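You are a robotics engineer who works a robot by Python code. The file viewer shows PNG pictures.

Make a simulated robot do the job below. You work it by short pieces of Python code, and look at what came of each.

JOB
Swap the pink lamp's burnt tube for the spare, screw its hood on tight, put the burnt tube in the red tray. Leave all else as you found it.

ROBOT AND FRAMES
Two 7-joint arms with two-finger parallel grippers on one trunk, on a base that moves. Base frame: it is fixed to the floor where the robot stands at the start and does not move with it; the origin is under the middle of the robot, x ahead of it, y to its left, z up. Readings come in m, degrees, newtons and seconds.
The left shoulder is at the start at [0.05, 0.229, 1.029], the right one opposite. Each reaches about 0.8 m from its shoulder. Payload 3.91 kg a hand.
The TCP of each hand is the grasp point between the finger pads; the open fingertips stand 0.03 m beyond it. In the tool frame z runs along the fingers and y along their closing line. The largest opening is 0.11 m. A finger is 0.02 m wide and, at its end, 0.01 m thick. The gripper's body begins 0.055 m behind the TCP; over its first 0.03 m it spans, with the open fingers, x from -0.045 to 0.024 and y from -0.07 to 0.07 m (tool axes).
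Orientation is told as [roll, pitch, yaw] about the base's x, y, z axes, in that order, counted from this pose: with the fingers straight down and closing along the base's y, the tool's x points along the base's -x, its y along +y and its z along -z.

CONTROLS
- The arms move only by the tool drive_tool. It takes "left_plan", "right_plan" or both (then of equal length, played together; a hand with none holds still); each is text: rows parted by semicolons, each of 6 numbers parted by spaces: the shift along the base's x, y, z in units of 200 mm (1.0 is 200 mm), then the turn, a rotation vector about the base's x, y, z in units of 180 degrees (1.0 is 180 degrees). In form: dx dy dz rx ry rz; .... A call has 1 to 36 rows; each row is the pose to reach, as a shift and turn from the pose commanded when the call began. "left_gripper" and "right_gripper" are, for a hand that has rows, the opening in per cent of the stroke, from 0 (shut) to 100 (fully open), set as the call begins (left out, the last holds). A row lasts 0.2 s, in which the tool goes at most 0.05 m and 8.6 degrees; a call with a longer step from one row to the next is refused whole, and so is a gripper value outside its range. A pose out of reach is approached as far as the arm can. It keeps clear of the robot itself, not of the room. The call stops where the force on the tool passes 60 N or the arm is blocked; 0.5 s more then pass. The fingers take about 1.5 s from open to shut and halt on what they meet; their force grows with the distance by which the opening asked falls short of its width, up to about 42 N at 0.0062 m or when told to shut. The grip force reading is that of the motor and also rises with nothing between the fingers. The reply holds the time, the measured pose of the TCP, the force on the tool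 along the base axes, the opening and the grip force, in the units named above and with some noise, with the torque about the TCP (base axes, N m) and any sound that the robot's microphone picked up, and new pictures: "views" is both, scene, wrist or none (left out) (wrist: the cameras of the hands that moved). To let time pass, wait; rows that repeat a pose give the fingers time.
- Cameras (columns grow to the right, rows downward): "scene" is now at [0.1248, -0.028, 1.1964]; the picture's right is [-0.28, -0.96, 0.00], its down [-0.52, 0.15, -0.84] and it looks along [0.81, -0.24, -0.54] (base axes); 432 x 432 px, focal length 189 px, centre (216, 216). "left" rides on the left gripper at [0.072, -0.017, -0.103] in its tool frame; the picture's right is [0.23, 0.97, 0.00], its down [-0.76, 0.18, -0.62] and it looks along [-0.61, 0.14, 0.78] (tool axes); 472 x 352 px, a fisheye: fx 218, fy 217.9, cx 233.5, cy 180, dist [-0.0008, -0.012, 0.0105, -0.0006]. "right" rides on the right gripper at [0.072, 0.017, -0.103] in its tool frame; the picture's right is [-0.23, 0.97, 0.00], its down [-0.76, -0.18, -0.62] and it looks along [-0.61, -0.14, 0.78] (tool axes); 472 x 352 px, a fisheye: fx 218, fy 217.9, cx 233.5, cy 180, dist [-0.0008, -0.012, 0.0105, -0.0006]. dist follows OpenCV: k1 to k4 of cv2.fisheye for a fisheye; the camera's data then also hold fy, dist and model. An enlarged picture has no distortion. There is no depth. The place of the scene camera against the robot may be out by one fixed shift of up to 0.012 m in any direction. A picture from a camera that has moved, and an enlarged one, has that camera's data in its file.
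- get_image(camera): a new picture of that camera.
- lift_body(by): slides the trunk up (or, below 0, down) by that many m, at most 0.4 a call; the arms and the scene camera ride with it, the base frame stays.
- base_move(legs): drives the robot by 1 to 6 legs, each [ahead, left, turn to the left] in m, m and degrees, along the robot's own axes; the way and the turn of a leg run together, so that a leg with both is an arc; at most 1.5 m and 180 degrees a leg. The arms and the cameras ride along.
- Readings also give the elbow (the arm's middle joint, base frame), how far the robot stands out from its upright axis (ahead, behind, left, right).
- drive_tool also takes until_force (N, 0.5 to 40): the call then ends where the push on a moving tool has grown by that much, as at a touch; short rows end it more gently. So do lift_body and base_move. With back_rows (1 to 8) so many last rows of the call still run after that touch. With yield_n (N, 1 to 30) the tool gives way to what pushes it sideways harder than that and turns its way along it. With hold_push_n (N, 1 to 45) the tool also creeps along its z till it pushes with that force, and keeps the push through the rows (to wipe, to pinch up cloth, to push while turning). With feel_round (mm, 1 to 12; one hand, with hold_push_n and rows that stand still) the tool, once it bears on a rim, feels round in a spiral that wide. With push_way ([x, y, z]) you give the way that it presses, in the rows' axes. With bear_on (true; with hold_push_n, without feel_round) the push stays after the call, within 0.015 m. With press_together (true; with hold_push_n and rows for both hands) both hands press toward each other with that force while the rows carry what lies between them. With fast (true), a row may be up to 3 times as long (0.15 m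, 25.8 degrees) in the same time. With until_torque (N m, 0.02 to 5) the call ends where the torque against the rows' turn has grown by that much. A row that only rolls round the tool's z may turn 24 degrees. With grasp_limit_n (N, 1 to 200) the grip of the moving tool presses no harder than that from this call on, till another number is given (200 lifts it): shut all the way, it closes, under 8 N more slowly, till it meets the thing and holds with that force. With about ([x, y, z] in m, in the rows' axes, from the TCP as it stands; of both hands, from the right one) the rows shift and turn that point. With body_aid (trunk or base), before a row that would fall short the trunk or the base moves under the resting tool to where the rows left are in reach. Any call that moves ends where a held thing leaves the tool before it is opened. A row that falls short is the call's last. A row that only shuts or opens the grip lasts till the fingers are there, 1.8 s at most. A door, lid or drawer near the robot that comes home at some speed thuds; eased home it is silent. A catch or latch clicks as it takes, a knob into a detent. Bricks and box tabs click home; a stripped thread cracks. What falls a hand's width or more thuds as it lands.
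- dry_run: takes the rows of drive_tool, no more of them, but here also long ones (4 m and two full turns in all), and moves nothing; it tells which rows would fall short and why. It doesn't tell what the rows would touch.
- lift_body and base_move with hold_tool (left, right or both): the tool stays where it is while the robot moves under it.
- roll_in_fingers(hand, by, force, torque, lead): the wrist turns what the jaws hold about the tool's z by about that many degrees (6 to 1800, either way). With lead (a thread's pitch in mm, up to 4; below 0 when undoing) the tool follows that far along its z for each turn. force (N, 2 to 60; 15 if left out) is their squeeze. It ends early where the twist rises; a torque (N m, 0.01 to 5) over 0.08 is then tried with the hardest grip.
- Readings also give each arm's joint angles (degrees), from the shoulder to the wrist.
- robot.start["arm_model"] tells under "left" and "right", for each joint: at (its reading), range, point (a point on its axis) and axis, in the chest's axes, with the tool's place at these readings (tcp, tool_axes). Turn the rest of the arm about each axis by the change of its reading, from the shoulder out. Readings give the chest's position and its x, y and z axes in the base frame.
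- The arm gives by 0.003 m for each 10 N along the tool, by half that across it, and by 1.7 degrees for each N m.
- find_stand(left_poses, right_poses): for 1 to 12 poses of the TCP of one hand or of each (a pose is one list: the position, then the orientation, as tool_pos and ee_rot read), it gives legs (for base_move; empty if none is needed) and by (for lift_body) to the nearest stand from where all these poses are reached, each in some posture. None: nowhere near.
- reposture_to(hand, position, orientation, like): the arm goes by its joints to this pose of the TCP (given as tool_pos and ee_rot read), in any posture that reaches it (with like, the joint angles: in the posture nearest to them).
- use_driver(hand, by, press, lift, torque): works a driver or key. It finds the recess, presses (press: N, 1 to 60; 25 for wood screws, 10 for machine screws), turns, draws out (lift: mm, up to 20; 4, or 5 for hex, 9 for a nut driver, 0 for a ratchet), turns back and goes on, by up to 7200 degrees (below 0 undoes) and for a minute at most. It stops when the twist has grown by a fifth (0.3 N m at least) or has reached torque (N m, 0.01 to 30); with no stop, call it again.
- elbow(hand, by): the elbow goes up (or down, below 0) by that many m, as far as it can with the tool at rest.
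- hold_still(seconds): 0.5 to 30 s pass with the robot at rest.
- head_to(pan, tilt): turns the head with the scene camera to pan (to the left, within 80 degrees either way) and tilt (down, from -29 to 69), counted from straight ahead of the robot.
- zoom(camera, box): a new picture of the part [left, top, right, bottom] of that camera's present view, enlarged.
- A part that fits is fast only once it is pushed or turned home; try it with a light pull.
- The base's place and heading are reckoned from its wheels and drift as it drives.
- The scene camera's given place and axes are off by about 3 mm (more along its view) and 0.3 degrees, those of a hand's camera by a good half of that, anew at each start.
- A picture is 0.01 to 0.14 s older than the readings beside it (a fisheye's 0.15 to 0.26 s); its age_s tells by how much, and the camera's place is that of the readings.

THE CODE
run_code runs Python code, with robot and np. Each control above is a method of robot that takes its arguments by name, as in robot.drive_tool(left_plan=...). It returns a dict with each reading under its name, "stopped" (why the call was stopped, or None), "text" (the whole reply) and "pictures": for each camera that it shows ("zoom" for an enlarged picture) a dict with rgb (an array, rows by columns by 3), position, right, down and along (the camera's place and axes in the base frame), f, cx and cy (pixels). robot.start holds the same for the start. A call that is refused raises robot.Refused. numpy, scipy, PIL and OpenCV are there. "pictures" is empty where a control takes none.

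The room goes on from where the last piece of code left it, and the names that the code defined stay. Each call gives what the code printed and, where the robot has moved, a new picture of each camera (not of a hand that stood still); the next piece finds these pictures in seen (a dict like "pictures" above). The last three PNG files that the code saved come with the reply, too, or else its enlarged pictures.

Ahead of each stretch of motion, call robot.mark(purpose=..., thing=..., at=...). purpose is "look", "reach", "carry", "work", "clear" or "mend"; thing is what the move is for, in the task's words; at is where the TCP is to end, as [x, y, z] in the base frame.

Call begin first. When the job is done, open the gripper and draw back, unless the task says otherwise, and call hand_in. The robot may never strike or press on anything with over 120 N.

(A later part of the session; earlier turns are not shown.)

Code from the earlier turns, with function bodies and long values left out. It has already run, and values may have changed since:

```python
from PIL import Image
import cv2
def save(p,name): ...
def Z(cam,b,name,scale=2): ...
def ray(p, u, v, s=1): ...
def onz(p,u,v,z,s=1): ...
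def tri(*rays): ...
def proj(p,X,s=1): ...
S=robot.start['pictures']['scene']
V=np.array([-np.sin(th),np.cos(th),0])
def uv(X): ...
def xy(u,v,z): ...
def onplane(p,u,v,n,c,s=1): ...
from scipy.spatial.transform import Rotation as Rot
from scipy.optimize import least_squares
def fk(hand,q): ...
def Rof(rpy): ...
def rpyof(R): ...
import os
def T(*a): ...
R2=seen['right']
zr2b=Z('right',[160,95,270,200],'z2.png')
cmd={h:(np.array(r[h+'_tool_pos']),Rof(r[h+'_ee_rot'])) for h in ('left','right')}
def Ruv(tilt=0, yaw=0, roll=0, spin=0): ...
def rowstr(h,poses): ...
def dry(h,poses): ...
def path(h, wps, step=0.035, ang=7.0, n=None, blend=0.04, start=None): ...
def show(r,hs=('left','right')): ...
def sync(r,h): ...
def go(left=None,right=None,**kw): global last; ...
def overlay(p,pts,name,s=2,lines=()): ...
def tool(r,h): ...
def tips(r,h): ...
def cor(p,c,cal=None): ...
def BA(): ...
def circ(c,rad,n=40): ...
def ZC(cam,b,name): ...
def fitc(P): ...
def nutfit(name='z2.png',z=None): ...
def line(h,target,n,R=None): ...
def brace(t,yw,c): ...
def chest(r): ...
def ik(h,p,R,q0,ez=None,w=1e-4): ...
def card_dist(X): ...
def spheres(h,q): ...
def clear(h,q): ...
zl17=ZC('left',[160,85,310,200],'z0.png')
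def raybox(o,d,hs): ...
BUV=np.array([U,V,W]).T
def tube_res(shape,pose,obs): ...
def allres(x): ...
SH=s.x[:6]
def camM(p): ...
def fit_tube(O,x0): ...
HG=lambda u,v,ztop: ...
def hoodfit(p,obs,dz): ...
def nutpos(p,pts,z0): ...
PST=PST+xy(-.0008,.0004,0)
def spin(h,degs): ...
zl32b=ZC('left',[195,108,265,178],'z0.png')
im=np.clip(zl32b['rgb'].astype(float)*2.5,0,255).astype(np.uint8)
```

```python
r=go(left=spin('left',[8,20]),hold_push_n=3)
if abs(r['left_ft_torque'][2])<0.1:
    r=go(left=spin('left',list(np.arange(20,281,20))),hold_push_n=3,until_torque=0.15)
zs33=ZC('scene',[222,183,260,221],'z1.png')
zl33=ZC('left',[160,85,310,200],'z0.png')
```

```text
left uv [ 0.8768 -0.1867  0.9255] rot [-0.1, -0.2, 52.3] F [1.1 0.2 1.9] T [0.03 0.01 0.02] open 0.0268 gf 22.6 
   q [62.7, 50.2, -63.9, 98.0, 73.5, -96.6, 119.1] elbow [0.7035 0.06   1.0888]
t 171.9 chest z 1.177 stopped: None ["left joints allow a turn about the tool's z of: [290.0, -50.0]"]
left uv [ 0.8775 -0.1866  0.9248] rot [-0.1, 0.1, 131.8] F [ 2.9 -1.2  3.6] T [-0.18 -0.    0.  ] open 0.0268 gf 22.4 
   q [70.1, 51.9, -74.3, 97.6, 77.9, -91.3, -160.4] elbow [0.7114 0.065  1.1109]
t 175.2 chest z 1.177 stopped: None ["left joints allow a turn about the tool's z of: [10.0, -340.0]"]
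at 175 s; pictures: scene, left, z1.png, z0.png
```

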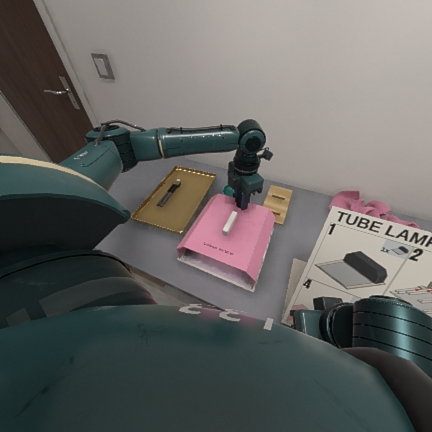

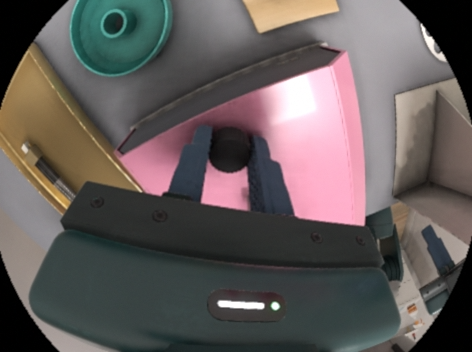

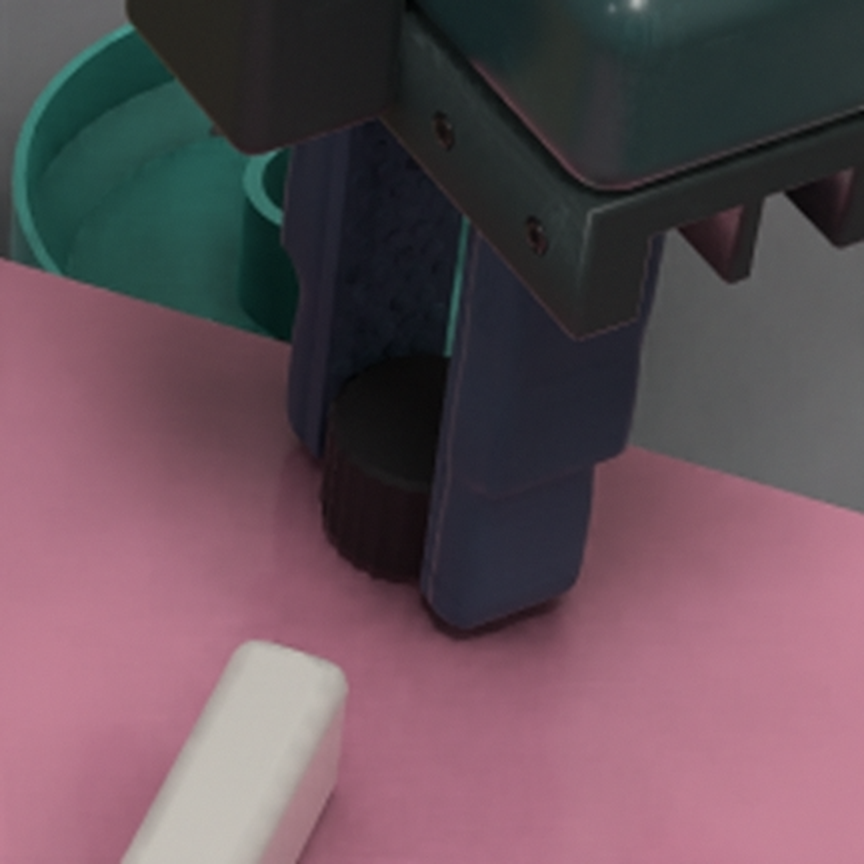

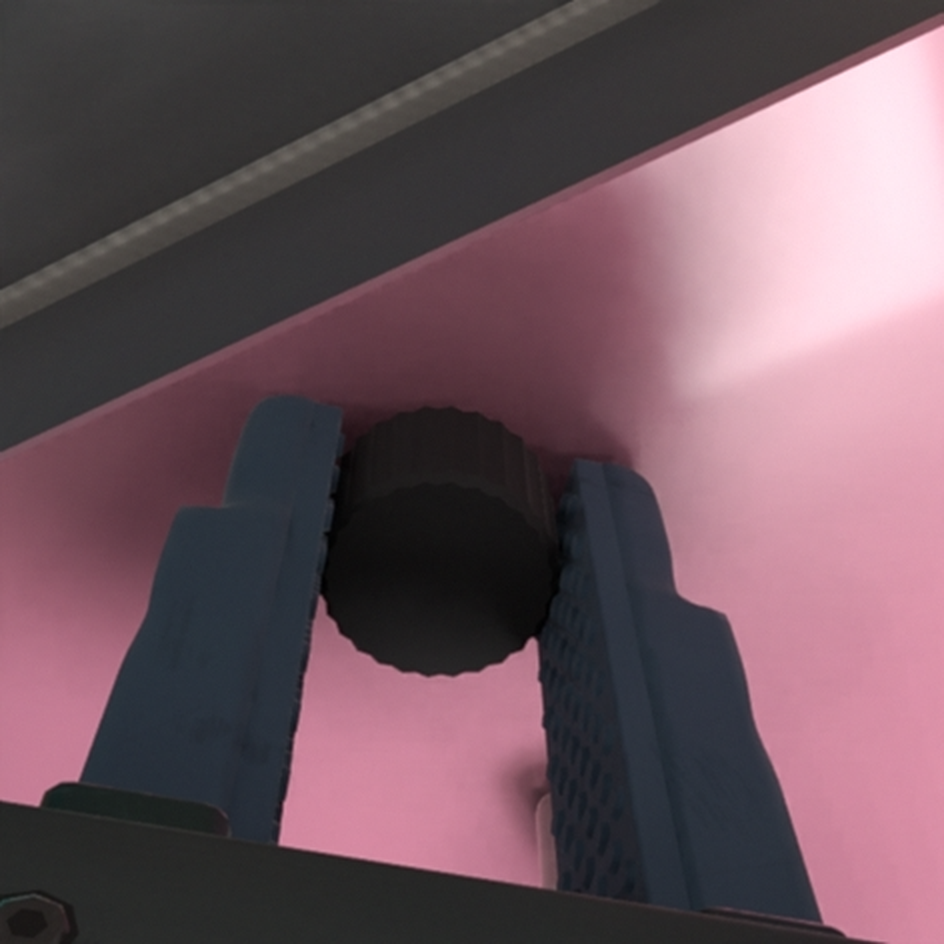

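```python
r=robot.roll_in_fingers(hand='left',by=1800,force=20,torque=0.35,lead=1.0); last=r; show(r,['left']); sync(r,'left')
zs34=ZC('scene',[222,183,260,221],'z1.png')
zl34=ZC('left',[160,85,310,200],'z0.png')
zs34b=ZC('scene',[170,175,295,300],'z2.png')
```

```text
left uv [ 0.8754 -0.1854  0.9225] rot [0.1, -0.3, -2.4] F [ 1.   0.4 -0.8] T [0.   0.   0.02] open 0.0414 gf 0.0 
   q [41.9, 36.5, -31.4, 98.0, 52.8, -114.9, 54.6] elbow [0.6824 0.0134 0.9965]
t 233.6 chest z 1.177 stopped: the twist at the wrist rose to the torque asked for ['left_mean force: [0.13, 0.17, 0.25]', 'right_mean force: [0.35, 0.28, -0.13]', 'fingers rolled: 1149.0', 'strokes: 10', 'stopped: the twist at the wrist rose to the torque asked for']
at 234 s; pictures: scene, left, z1.png, z0.png, z2.png
```

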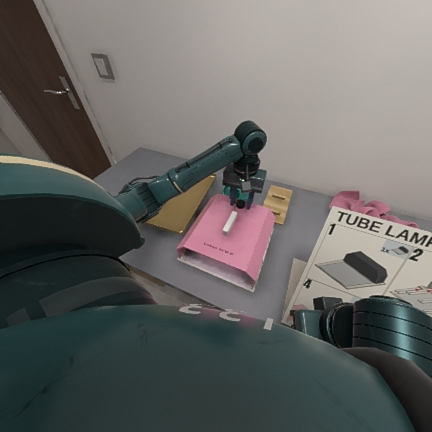

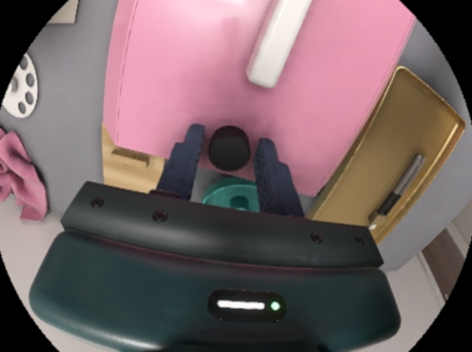

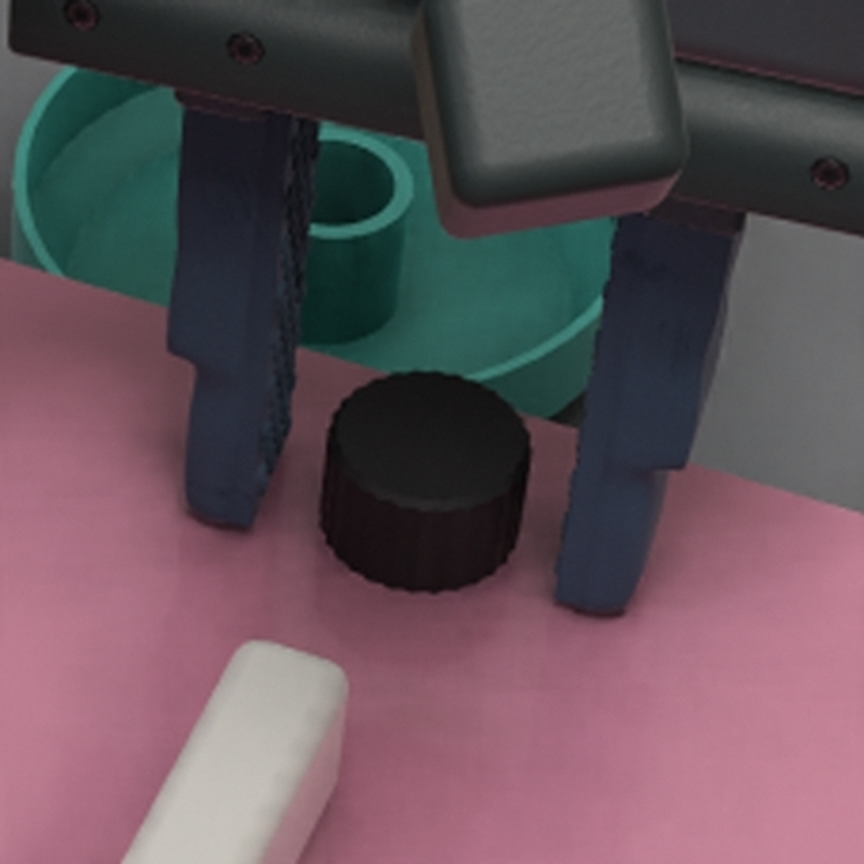

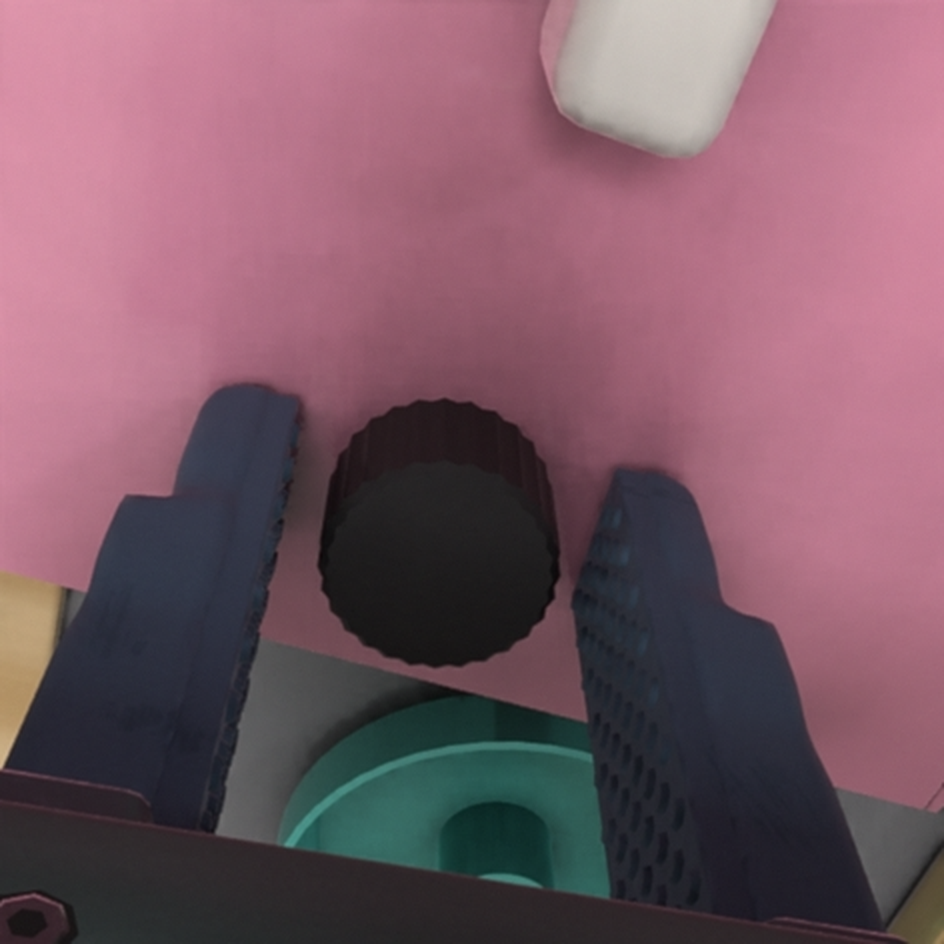

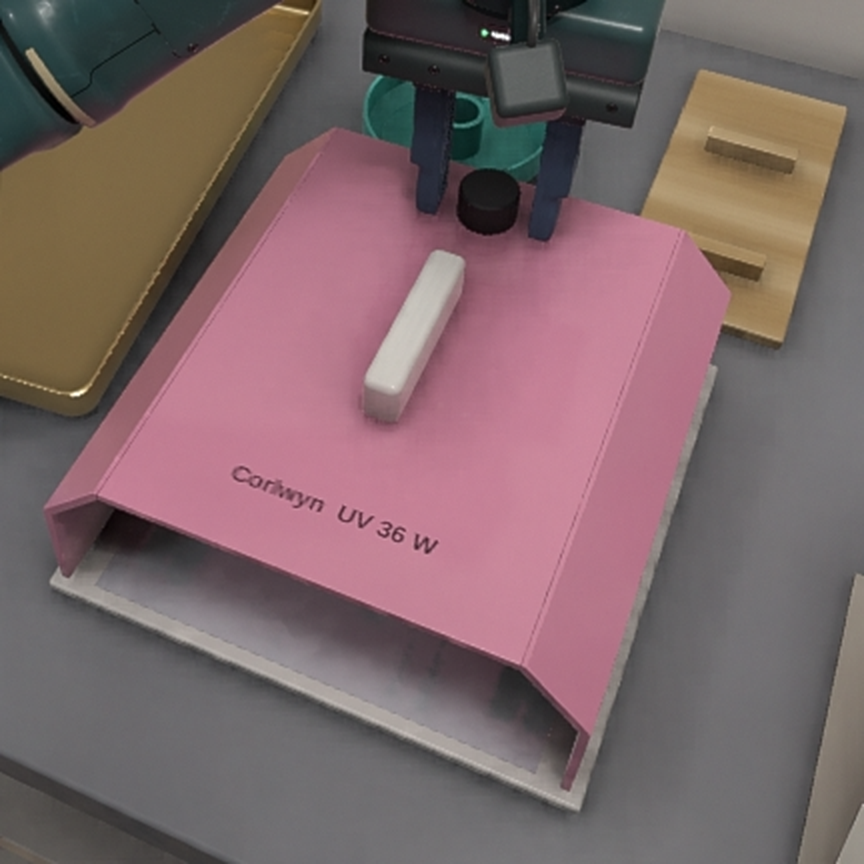

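```python
O17=[('box',zl17,[(300,595),(315,614),(420,635),(525,655),(545,646),(593,565),(335,405),(348,394)]),('R',zl17,[(441,0),(347,455),(617,0),(458,465)]),('L',zl17,[(659,0),(479,472),(843,0),(590,495)]),('jr',zl17,[(408,505)]),('jl',zl17,[(535,532)])]
s=least_squares(lambda ps:np.r_[tube_res(SH,ps,O17),(ps[3]+0.07*ps[4])/np.radians(.3),(ps[2]-.811)/.001],np.r_[.967,.124,.811,0,0,.07],x_scale=.001); PBT=s.x; print(PBT[:3],np.degrees(PBT[3:]))
print('wall',[uv(onz(S,*px,0)) for px in [(391,319),(431,355)]],[uv(onz(R2,*px,0)) for px in [(176,97),(150,50),(128,10)]])
cr=cor(zr2b,'right')
for z in (.825,.83): print('red',[uv(onz(cr,*px,z,2)) for px in [(403,226),(134,378),(468,790),(702,688)]])
print('card R',uv(onz(cr,622,101,.798,2)))
RK=Ruv(20,yaw=np.degrees(PBT[5])); PK=xy(PBT[0]+.001,PBT[1],.808)-0.03*RK[:,2]; print(uv(PK))
RD=Ruv(20); PD=xy(.775,-.933,.836)
keep=last
for u0,v0,hd in [(.2,-.68,-16),(.2,-.68,-25),(.2,-.62,-30),(.15,-.72,-20),(.22,-.72,-16)]:
    Cz=Rot.from_euler('z',hd-7.9,degrees=True).as_matrix(); last={'chest position':xy(u0,v0,1.177),'chest axes':Cz.T}
    print(u0,v0,hd,'right arm min v',round(min(uv(x)[1]-r_ for x,r_ in spheres('right',keep['right_joint angles'])[0]),3))
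    for ez in (1.03,1.1,1.17):
        q,e,pts=ik('left',PD,RD,np.array([70,20,-77,50,57,-64,44.]),ez); print('   ',q.round(0),round(e,4),round(clear('left',q),3),uv(spheres('left',q)[3][3]))
last=keep
_=Z('right',[60,0,330,60],'z0.png')
```

```text
[0.9698 0.1253 0.8117] [ 0.0503 -0.9632  3.8832]
wall [array([ 0.619 , -1.2071,  0.    ]), array([ 0.4141, -1.2419,  0.    ])] [array([ 0.6382, -1.23  ,  0.    ]), array([ 0.2812, -1.1916,  0.    ]), array([-0.0354, -1.159 ,  0.    ])]
red [array([ 0.6205, -0.8812,  0.825 ]), array([ 0.62  , -0.9891,  0.825 ]), array([ 0.8257, -0.9888,  0.825 ]), array([ 0.8265, -0.8834,  0.825 ])]
red [array([ 0.6191, -0.8796,  0.83  ]), array([ 0.6187, -0.9865,  0.83  ]), array([ 0.8224, -0.9862,  0.83  ]), array([ 0.8232, -0.8818,  0.83  ])]
card R [ 0.6279 -0.8063  0.798 ]
[0.9606 0.1246 0.8362]
0.2 -0.68 -16 right arm min v -1.175
    [ 72. -23. -88.  17.  57. -64.  63.] 0.0159 0.034 [ 0.526  -0.6804  1.0898]
    [ 72. -23. -90.  17.  60. -63.  64.] 0.0159 0.034 [ 0.5264 -0.6805  1.0911]
    [ 72. -23. -93.  17.  63. -63.  64.] 0.0159 0.034 [ 0.5268 -0.6806  1.0923]
0.2 -0.68 -25 right arm min v -1.203
    [ 57. -17. -27.  33.  -3. -79.  56.] 0.0 0.049 [ 0.5304 -0.6925  1.0305]
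    [  76.   -8. -101.   33.   70.  -67.   75.] 0.0 0.048 [ 0.5826 -0.6744  1.1   ]
    [  88.  -16. -147.   34.  118.  -53.   74.] 0.0001 0.049 [ 0.5694 -0.7034  1.1486]
0.2 -0.62 -30 right arm min v -1.155
    [ 69. -22. -19.   9.  -7. -67.  60.] 0.0083 0.041 [ 0.5337 -0.688   1.0915]
    [ 73. -19. -88.   8.  62. -64.  64.] 0.0082 0.041 [ 0.5338 -0.6891  1.0948]
    [ 70. -22. -14.   6. -12. -65.  60.] 0.0083 0.041 [ 0.5341 -0.6902  1.0988]
0.15 -0.72 -20 right arm min v -1.229
    [ 69. -21. -16.   9.  -8. -64.  49.] 0.0068 0.043 [ 0.4926 -0.7264  1.0906]
    [ 73. -19. -85.   7.  61. -61.  53.] 0.0067 0.043 [ 0.4931 -0.7275  1.0947]
    [ 70. -22. -12.   6. -11. -62.  49.] 0.0068 0.043 [ 0.4938 -0.7287  1.0995]
0.22 -0.72 -16 right arm min v -1.215
    [ 58. -16. -52.  39.  18. -80.  61.] 0.0 0.047 [ 0.5486 -0.6799  1.0301]
    [  76.  -12. -102.   39.   68.  -67.   75.] 0.0 0.046 [ 0.5868 -0.6724  1.1   ]
    [  90.  -21. -147.   39.  117.  -50.   75.] 0.0 0.049 [ 0.5718 -0.7094  1.1606]
at 234 s; pictures: z0.png
```

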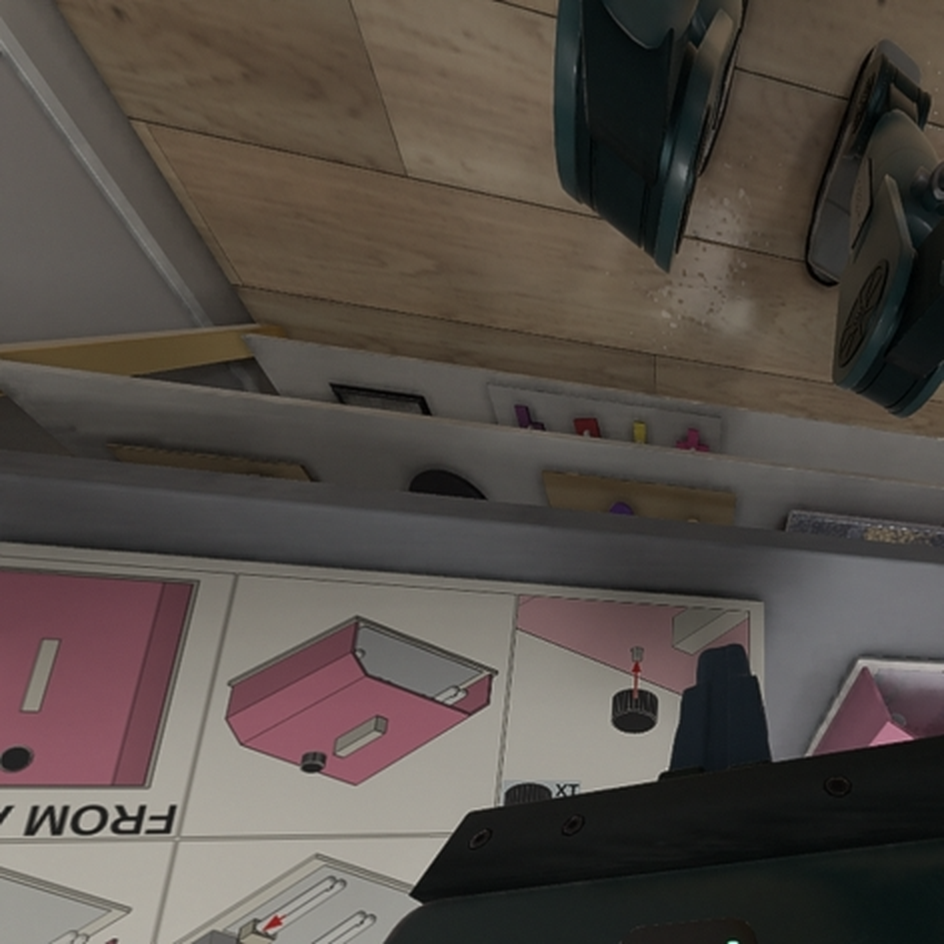

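```python
zw=ZC('right',[60,0,330,60],'t.png'); os.remove('t.png'); print([uv(onz(zw,*px,0,2)) for px in [(55,0),(130,118),(237,287)]])
TK=28; RK=Ruv(TK,yaw=np.degrees(PBT[5])); PK=xy(PBT[0]+.001,PBT[1],.809)-0.03*RK[:,2]
RD=Ruv(TK); PD=xy(.778,-.935,.809)-0.03*RD[:,2]
keep=last; out=[]
for u0 in (.2,.24,.28):
  for v0 in (-.56,-.6,-.64):
    for hd in (-24,-32,-40):
        Cz=Rot.from_euler('z',hd-7.9,degrees=True).as_matrix(); last={'chest position':xy(u0,v0,1.177),'chest axes':Cz.T}
        SR=spheres('right',keep['right_joint angles'])[0]; wv=min(uv(x)[1]-r_ for x,r_ in SR)
        q,e,pts=ik('left',PD,RD,np.array([70,20,-77,50,57,-64,44.]),1.09)
        if e<.001:
            SL=spheres('left',q)[0]; gap=min(np.linalg.norm(a-b)-ra-rb for a,ra in SL for b,rb in SR)
            print(u0,v0,hd,'wall',round(wv+1.21,3),'card',round(clear('left',q),3),'arms',round(gap,3),q.round(0))
last=keep
```

```text
[array([ 0.3865, -1.2029,  0.    ]), array([ 0.4571, -1.2015,  0.    ]), array([ 0.5994, -1.1994,  0.    ])]
0.2 -0.6 -40 wall 0.064 card 0.044 arms 0.135 [ 74.   2. -96.  41.  55. -71.  90.]
0.2 -0.64 -32 wall 0.032 card 0.044 arms 0.117 [ 74.  -3. -98.  42.  55. -70.  88.]
0.2 -0.64 -40 wall 0.024 card 0.039 arms 0.171 [ 74.  13. -96.  58.  52. -74.  96.]
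0.24 -0.56 -40 wall 0.104 card 0.044 arms 0.092 [ 74.  -9. -98.  29.  58. -71.  89.]
0.24 -0.6 -32 wall 0.072 card 0.044 arms 0.077 [  74.  -13. -100.   32.   57.  -70.   88.]
0.24 -0.6 -40 wall 0.064 card 0.034 arms 0.142 [ 74.   4. -97.  52.  54. -76.  98.]
0.24 -0.64 -24 wall 0.049 card 0.044 arms 0.062 [  73.  -16. -101.   35.   56.  -70.   87.]
0.24 -0.64 -32 wall 0.032 card 0.038 arms 0.118 [ 74.  -0. -99.  53.  53. -75.  96.]
0.24 -0.64 -40 wall 0.024 card 0.024 arms 0.157 [ 74.  13. -97.  66.  51. -78. 103.]
0.28 -0.56 -40 wall 0.104 card 0.034 arms 0.101 [ 74.  -7. -99.  41.  56. -75.  98.]
0.28 -0.6 -32 wall 0.072 card 0.036 arms 0.078 [  74.  -10. -100.   44.   55.  -75.   97.]
0.28 -0.6 -40 wall 0.064 card 0.018 arms 0.123 [ 74.   4. -99.  59.  53. -79. 105.]
0.28 -0.64 -24 wall 0.049 card 0.039 arms 0.047 [  74.  -13. -102.   48.   54.  -74.   96.]
0.28 -0.64 -32 wall 0.032 card 0.024 arms 0.087 [  74.   -0. -100.   61.   52.  -79.  103.]
0.28 -0.64 -40 wall 0.024 card -0.006 arms 0.121 [ 74.  12. -99.  72.  51. -82. 109.]
at 234 s; pictures: 265_zoom.png
```

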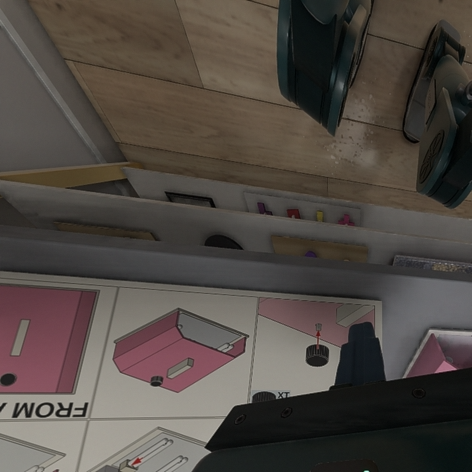

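```python
p,R=cmd['left']
pl=path('left',[(p+[0,0,.055],Ruv(4,yaw=5)),(PK+[0,0,.135]-0.02*V,RK),(PK+[0,0,.035],RK)],step=.03,blend=.03)
d=dry('left',pl+[(PK,RK)]); print(len(pl),d)
if 'every row' in d:
    robot.mark(purpose='reach',thing="the burnt tube",at=list(PK))
    r=go(left=pl,left_gripper=44)
    zl35=ZC('left',[190,65,290,165],'z0.png')
    c=xy(*PBT[:3]); Rm=BUV@Rot.from_rotvec(PBT[3:]).as_matrix()
    overlay(zl35,[],'z0.png',lines=[[c+Rm@[a*.01225,b*.016,.00925] for a,b in ((1,1),(1,-1),(-1,-1),(-1,1),(1,1))]])
    zs35=ZC('scene',[222,183,260,221],'z1.png')
```

```text
17 every row is in reach
left uv [0.9568 0.1235 0.8719] rot [-0.4, -27.8, -3.8] F [-1.   0.5  0.1] T [-0.01 -0.    0.  ] open 0.0486 gf 0.0 
   q [26.4, 79.1, -40.9, 81.5, 71.0, -48.8, 24.1] elbow [0.5866 0.1742 1.1192]
t 237.5 chest z 1.177 stopped: None ["left joints allow a turn about the tool's z of: [190.0, -150.0]"]
at 238 s; pictures: scene, left, z0.png, z1.png
```

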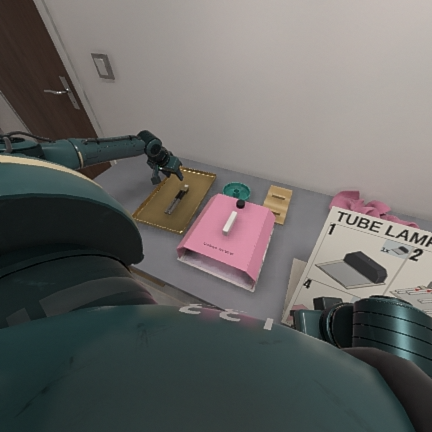

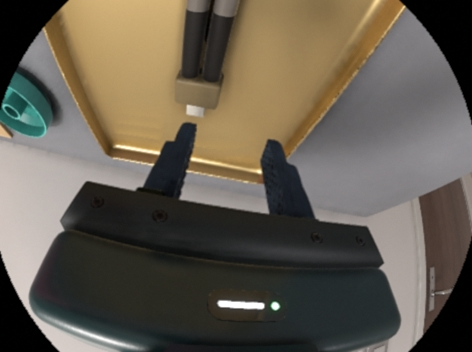

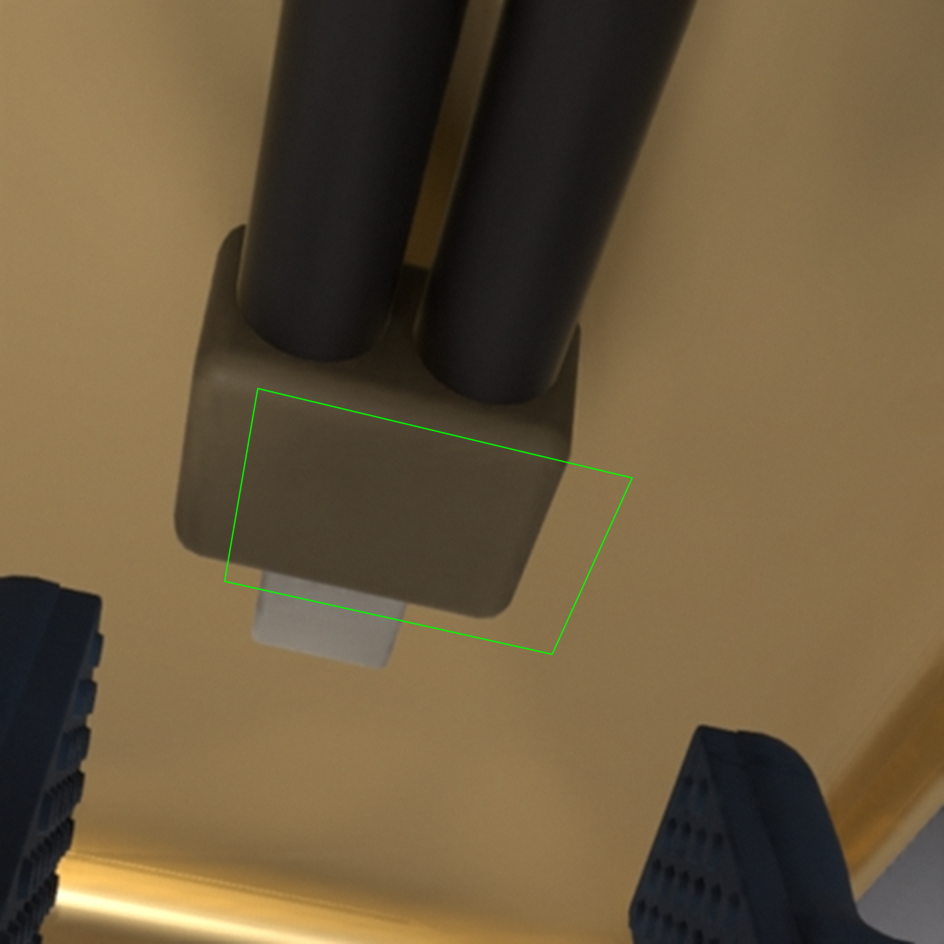

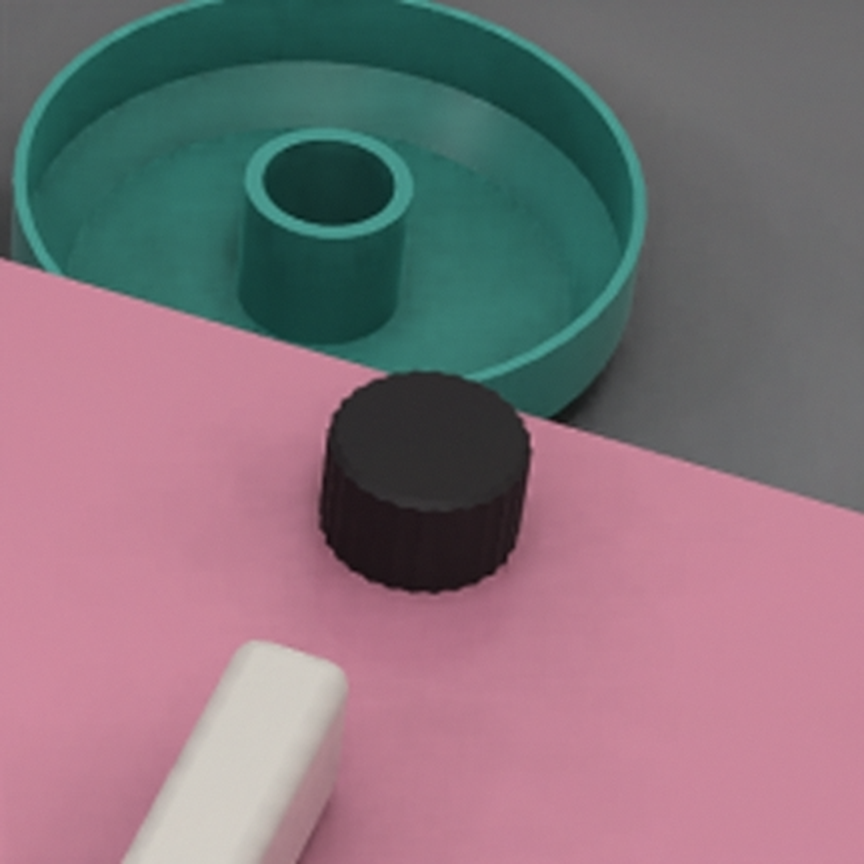

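```python
a=robot.get_image(camera='left')['pictures']['left']
print(np.abs(a['rgb'].astype(float)-seen['left']['rgb']).mean(),uv(a['position']),uv(seen['left']['position']))
zl36=ZC('left',[150,40,250,140],'z0.png')
zl36w=ZC('left',[110,0,310,170],'z1.png')
zs36=ZC('scene',[125,150,225,250],'z2.png')
```

```text
1.9748551457370314 [0.8461 0.0991 0.9291] [0.8461 0.0991 0.9291]
at 238 s; pictures: z0.png, z1.png, z2.png
```

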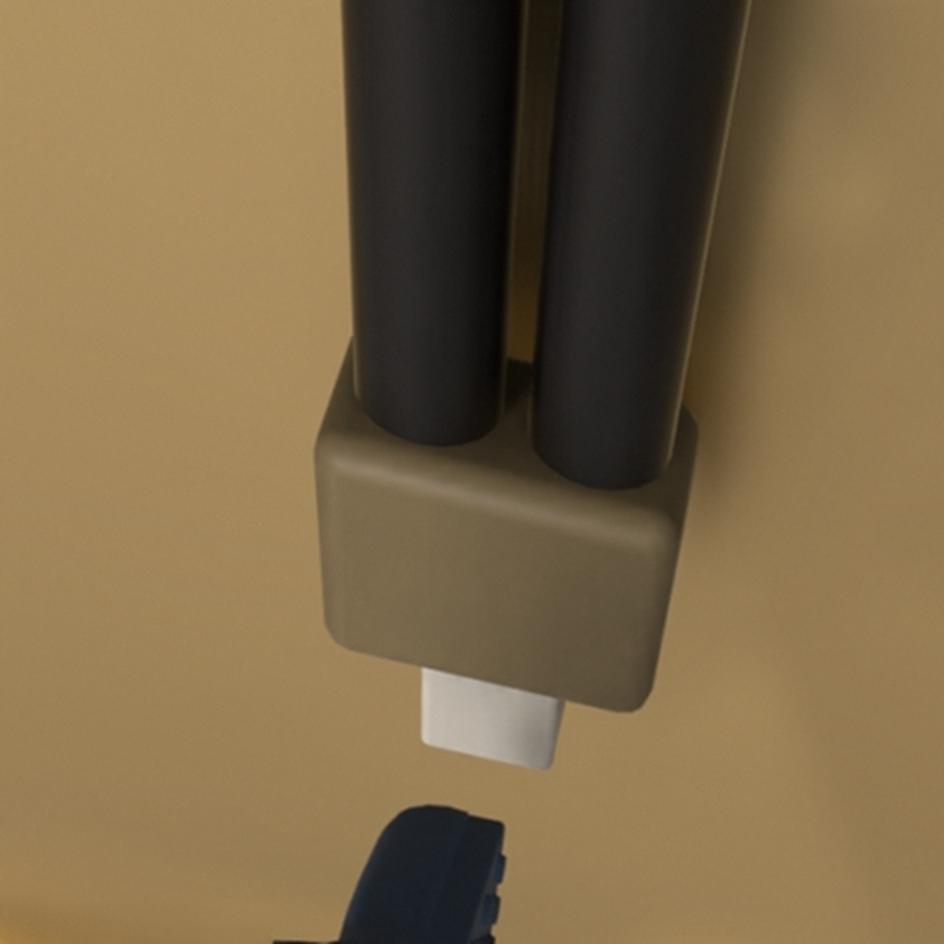

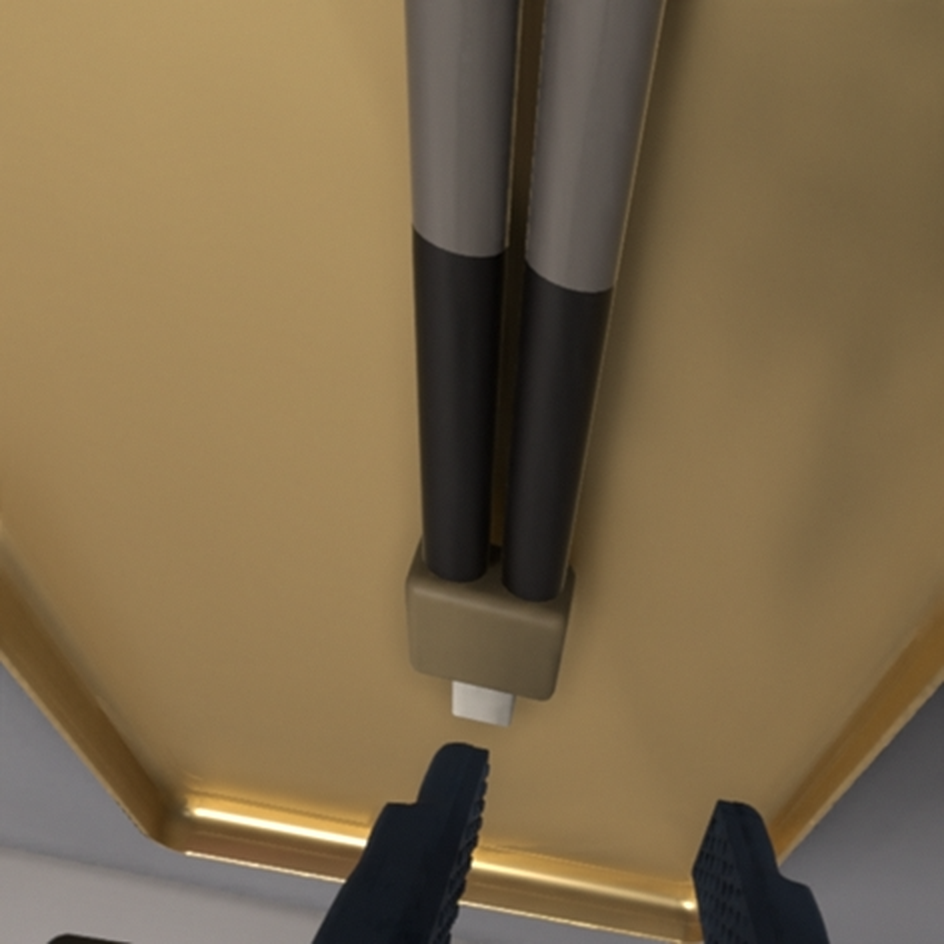

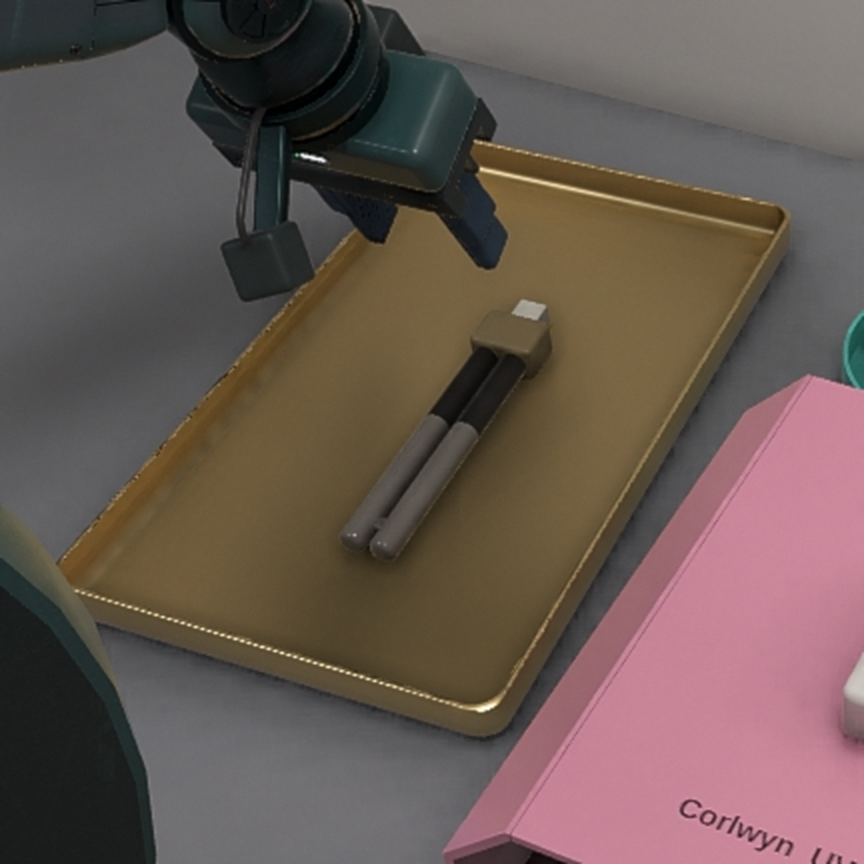

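```python
O36=[('box',zl36,[(314,452),(324,625),(342,648),(490,683),(622,712),(648,697),(698,428),(688,409),(335,388),(520,360)]),('R',zl36w,[(405,0),(423,555),(523,0),(490,560)]),('L',zl36w,[(545,0),(502,572),(666,0),(566,580)]),('jr',zl36,[(437,446)]),('jl',zl36,[(612,489)])]
s=least_squares(lambda ps:np.r_[tube_res(SH,ps,O36),ps[3]/np.radians(.3),(ps[2]-.811)/.001],np.r_[.94,.09,.811,0,0,.07],x_scale=.001); PBT=s.x; print(PBT[:3],np.degrees(PBT[3:]),np.sqrt(np.mean(s.fun**2)))
print('scene',uv(onz(zs36,512,332,.82,2)))
RK=Ruv(TK,yaw=np.degrees(PBT[5])); PK=xy(PBT[0]+.001,PBT[1],.8095)-0.03*RK[:,2]; print(uv(PK))
if np.linalg.norm(uv(onz(zs36,512,332,.82,2))[:2]-PBT[:2])<.006:
    robot.mark(purpose='reach',thing="the burnt tube",at=list(PK))
    r=go(left=path('left',[(PK+[0,0,.033],RK),(PK,RK)],step=.014,blend=.01))
    zl37=ZC('left',[160,85,310,200],'z0.png')
```

```text
[0.9574 0.0943 0.8128] [-0.1455 -1.3784  3.6168] 1.1648886741523168
scene [0.9495 0.0733 0.82  ]
[0.9443 0.0935 0.836 ]
at 238 s; pictures: none, as the robot has not moved
```

```python
r=robot.hold_still(seconds=0.7); last=r; show(r,['left'])
zl36=ZC('left',[120,30,220,130],'z0.png')
zl36w=ZC('left',[80,0,280,170],'z1.png')
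zs36=ZC('scene',[125,150,225,250],'z2.png')
```

```text
left uv [0.9583 0.1236 0.8716] rot [-0.3, -27.8, -3.8] F [0.1 0.4 0.1] T [-0.03 -0.01  0.  ] open 0.0486 gf 0.0 
   q [26.5, 79.2, -40.8, 81.6, 71.0, -48.9, 24.1] elbow [0.5866 0.1742 1.1192]
t 238.3 chest z 1.177 stopped: None ['left_mean force: [0.19, 0.1, 0.16]', 'right_mean force: [0.03, 0.01, -0.14]']
at 238 s; pictures: scene, z0.png, z1.png, z2.png
```

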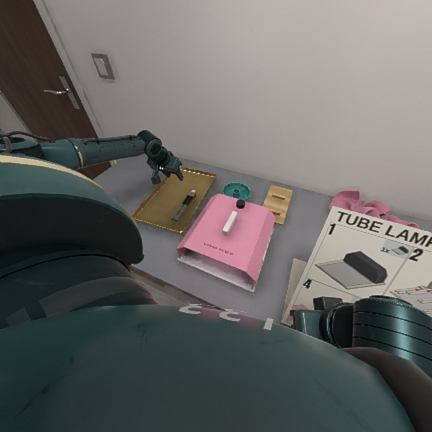

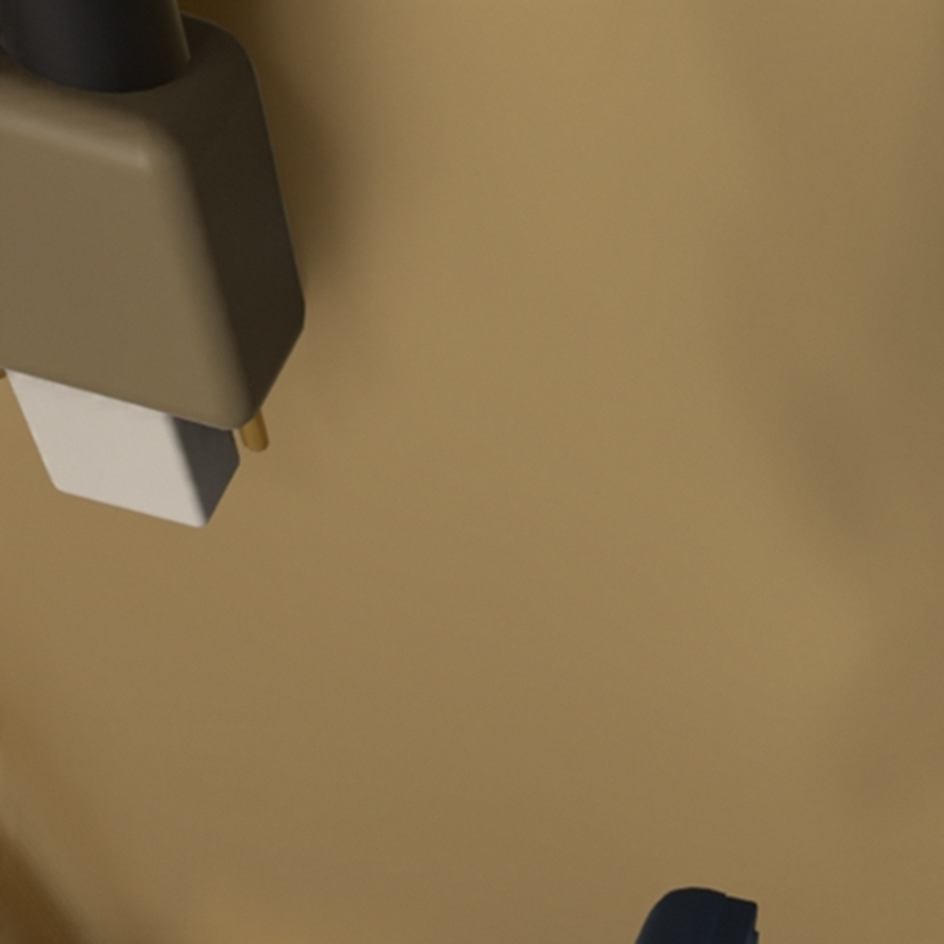

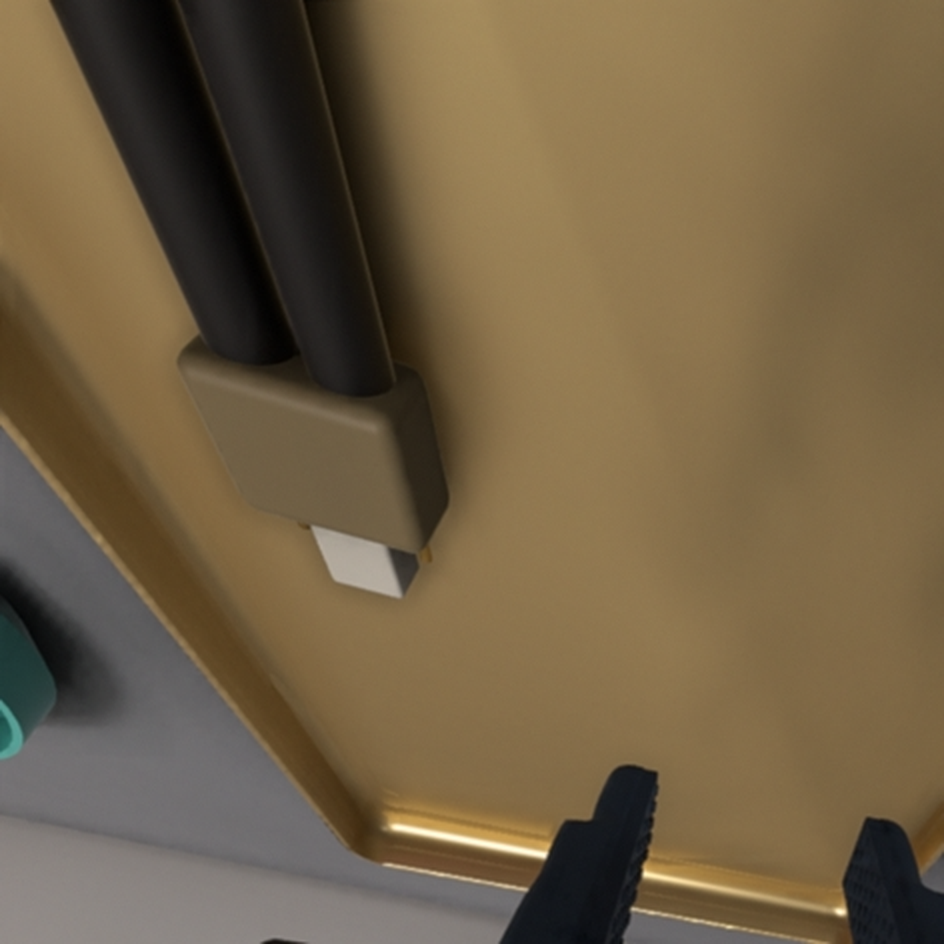

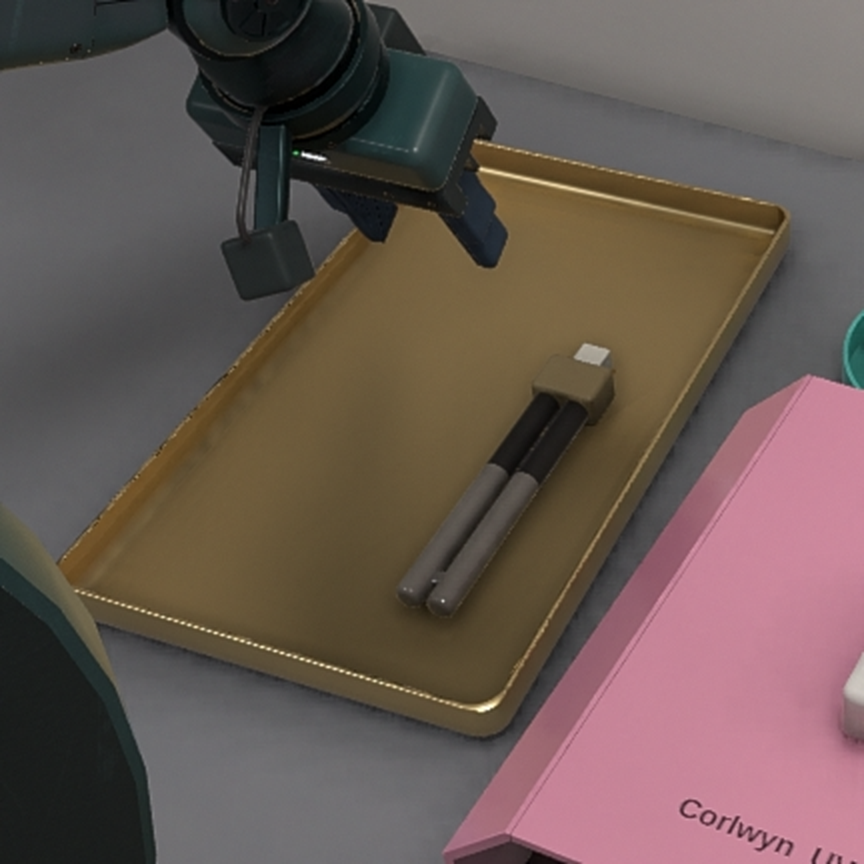

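```python
O36=[('box',zl36w,[(177,362),(240,492),(256,511),(350,536),(449,500),(423,382),(410,367),(194,339),(432,536)]),('R',zl36w,[(50,0),(202,335)]),('L',zl36w,[(304,0),(396,378),(176,0),(305,365)]),('jr',zl36w,[(255,364)]),('jl',zl36w,[(358,396)])]
s=least_squares(lambda ps:np.r_[tube_res(SH,ps,O36),ps[3]/np.radians(.3),(ps[2]-.811)/.001],np.r_[.93,.035,.811,0,0,.07],x_scale=.001); PBT=s.x; print(PBT[:3],np.degrees(PBT[3:]),np.sqrt(np.mean(s.fun**2)))
sc=uv(onz(zs36,574,378,.82,2)); print('scene',sc)
chk=robot.zoom(camera='scene',box=[125,150,225,250])['pictures']['zoom']['rgb']
df=np.abs(cv2.GaussianBlur(chk,(5,5),0).astype(float)-cv2.GaussianBlur(zs36['rgb'],(5,5),0))[150:330,170:340].max(); print('change',df)
RK=Ruv(TK,yaw=np.degrees(PBT[5])); PK=xy(PBT[0]+.001,PBT[1],.8095)-0.03*RK[:,2]; print(uv(PK))
if np.linalg.norm(sc[:2]-PBT[:2])<.006 and df<25:
    robot.mark(purpose='mend',thing="the burnt tube (it slid in the brass tray)",at=list(PK))
    r=go(left=path('left',[(PK+[0,0,.03],RK)],step=.025))
    zl37=ZC('left',[190,65,290,165],'z0.png')
    c=xy(*PBT[:3]); Rm=BUV@Rot.from_rotvec(PBT[3:]).as_matrix()
    overlay(zl37,[],'z0.png',lines=[[c+Rm@[a*.01225,b*.016,.00925] for a,b in ((1,1),(1,-1),(-1,-1),(-1,1),(1,1))]])
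```

```text
[0.9331 0.0321 0.8129] [-0.1257 -1.9954  2.2813] 1.2163709068771038
scene [0.9329 0.0309 0.82  ]
change 2.0
[0.92   0.0316 0.836 ]
left uv [0.9216 0.0322 0.8662] rot [0.1, -28.1, -5.3] F [-1.   1.  -0.3] T [-0.01 -0.    0.01] open 0.0486 gf 0.0 
   q [24.0, 79.0, -42.0, 100.2, 56.2, -53.4, 45.7] elbow [0.5839 0.1735 1.1185]
t 239.8 chest z 1.177 stopped: None ["left joints allow a turn about the tool's z of: [220.0, -280.0]"]
at 240 s; pictures: scene, left, z0.png
```

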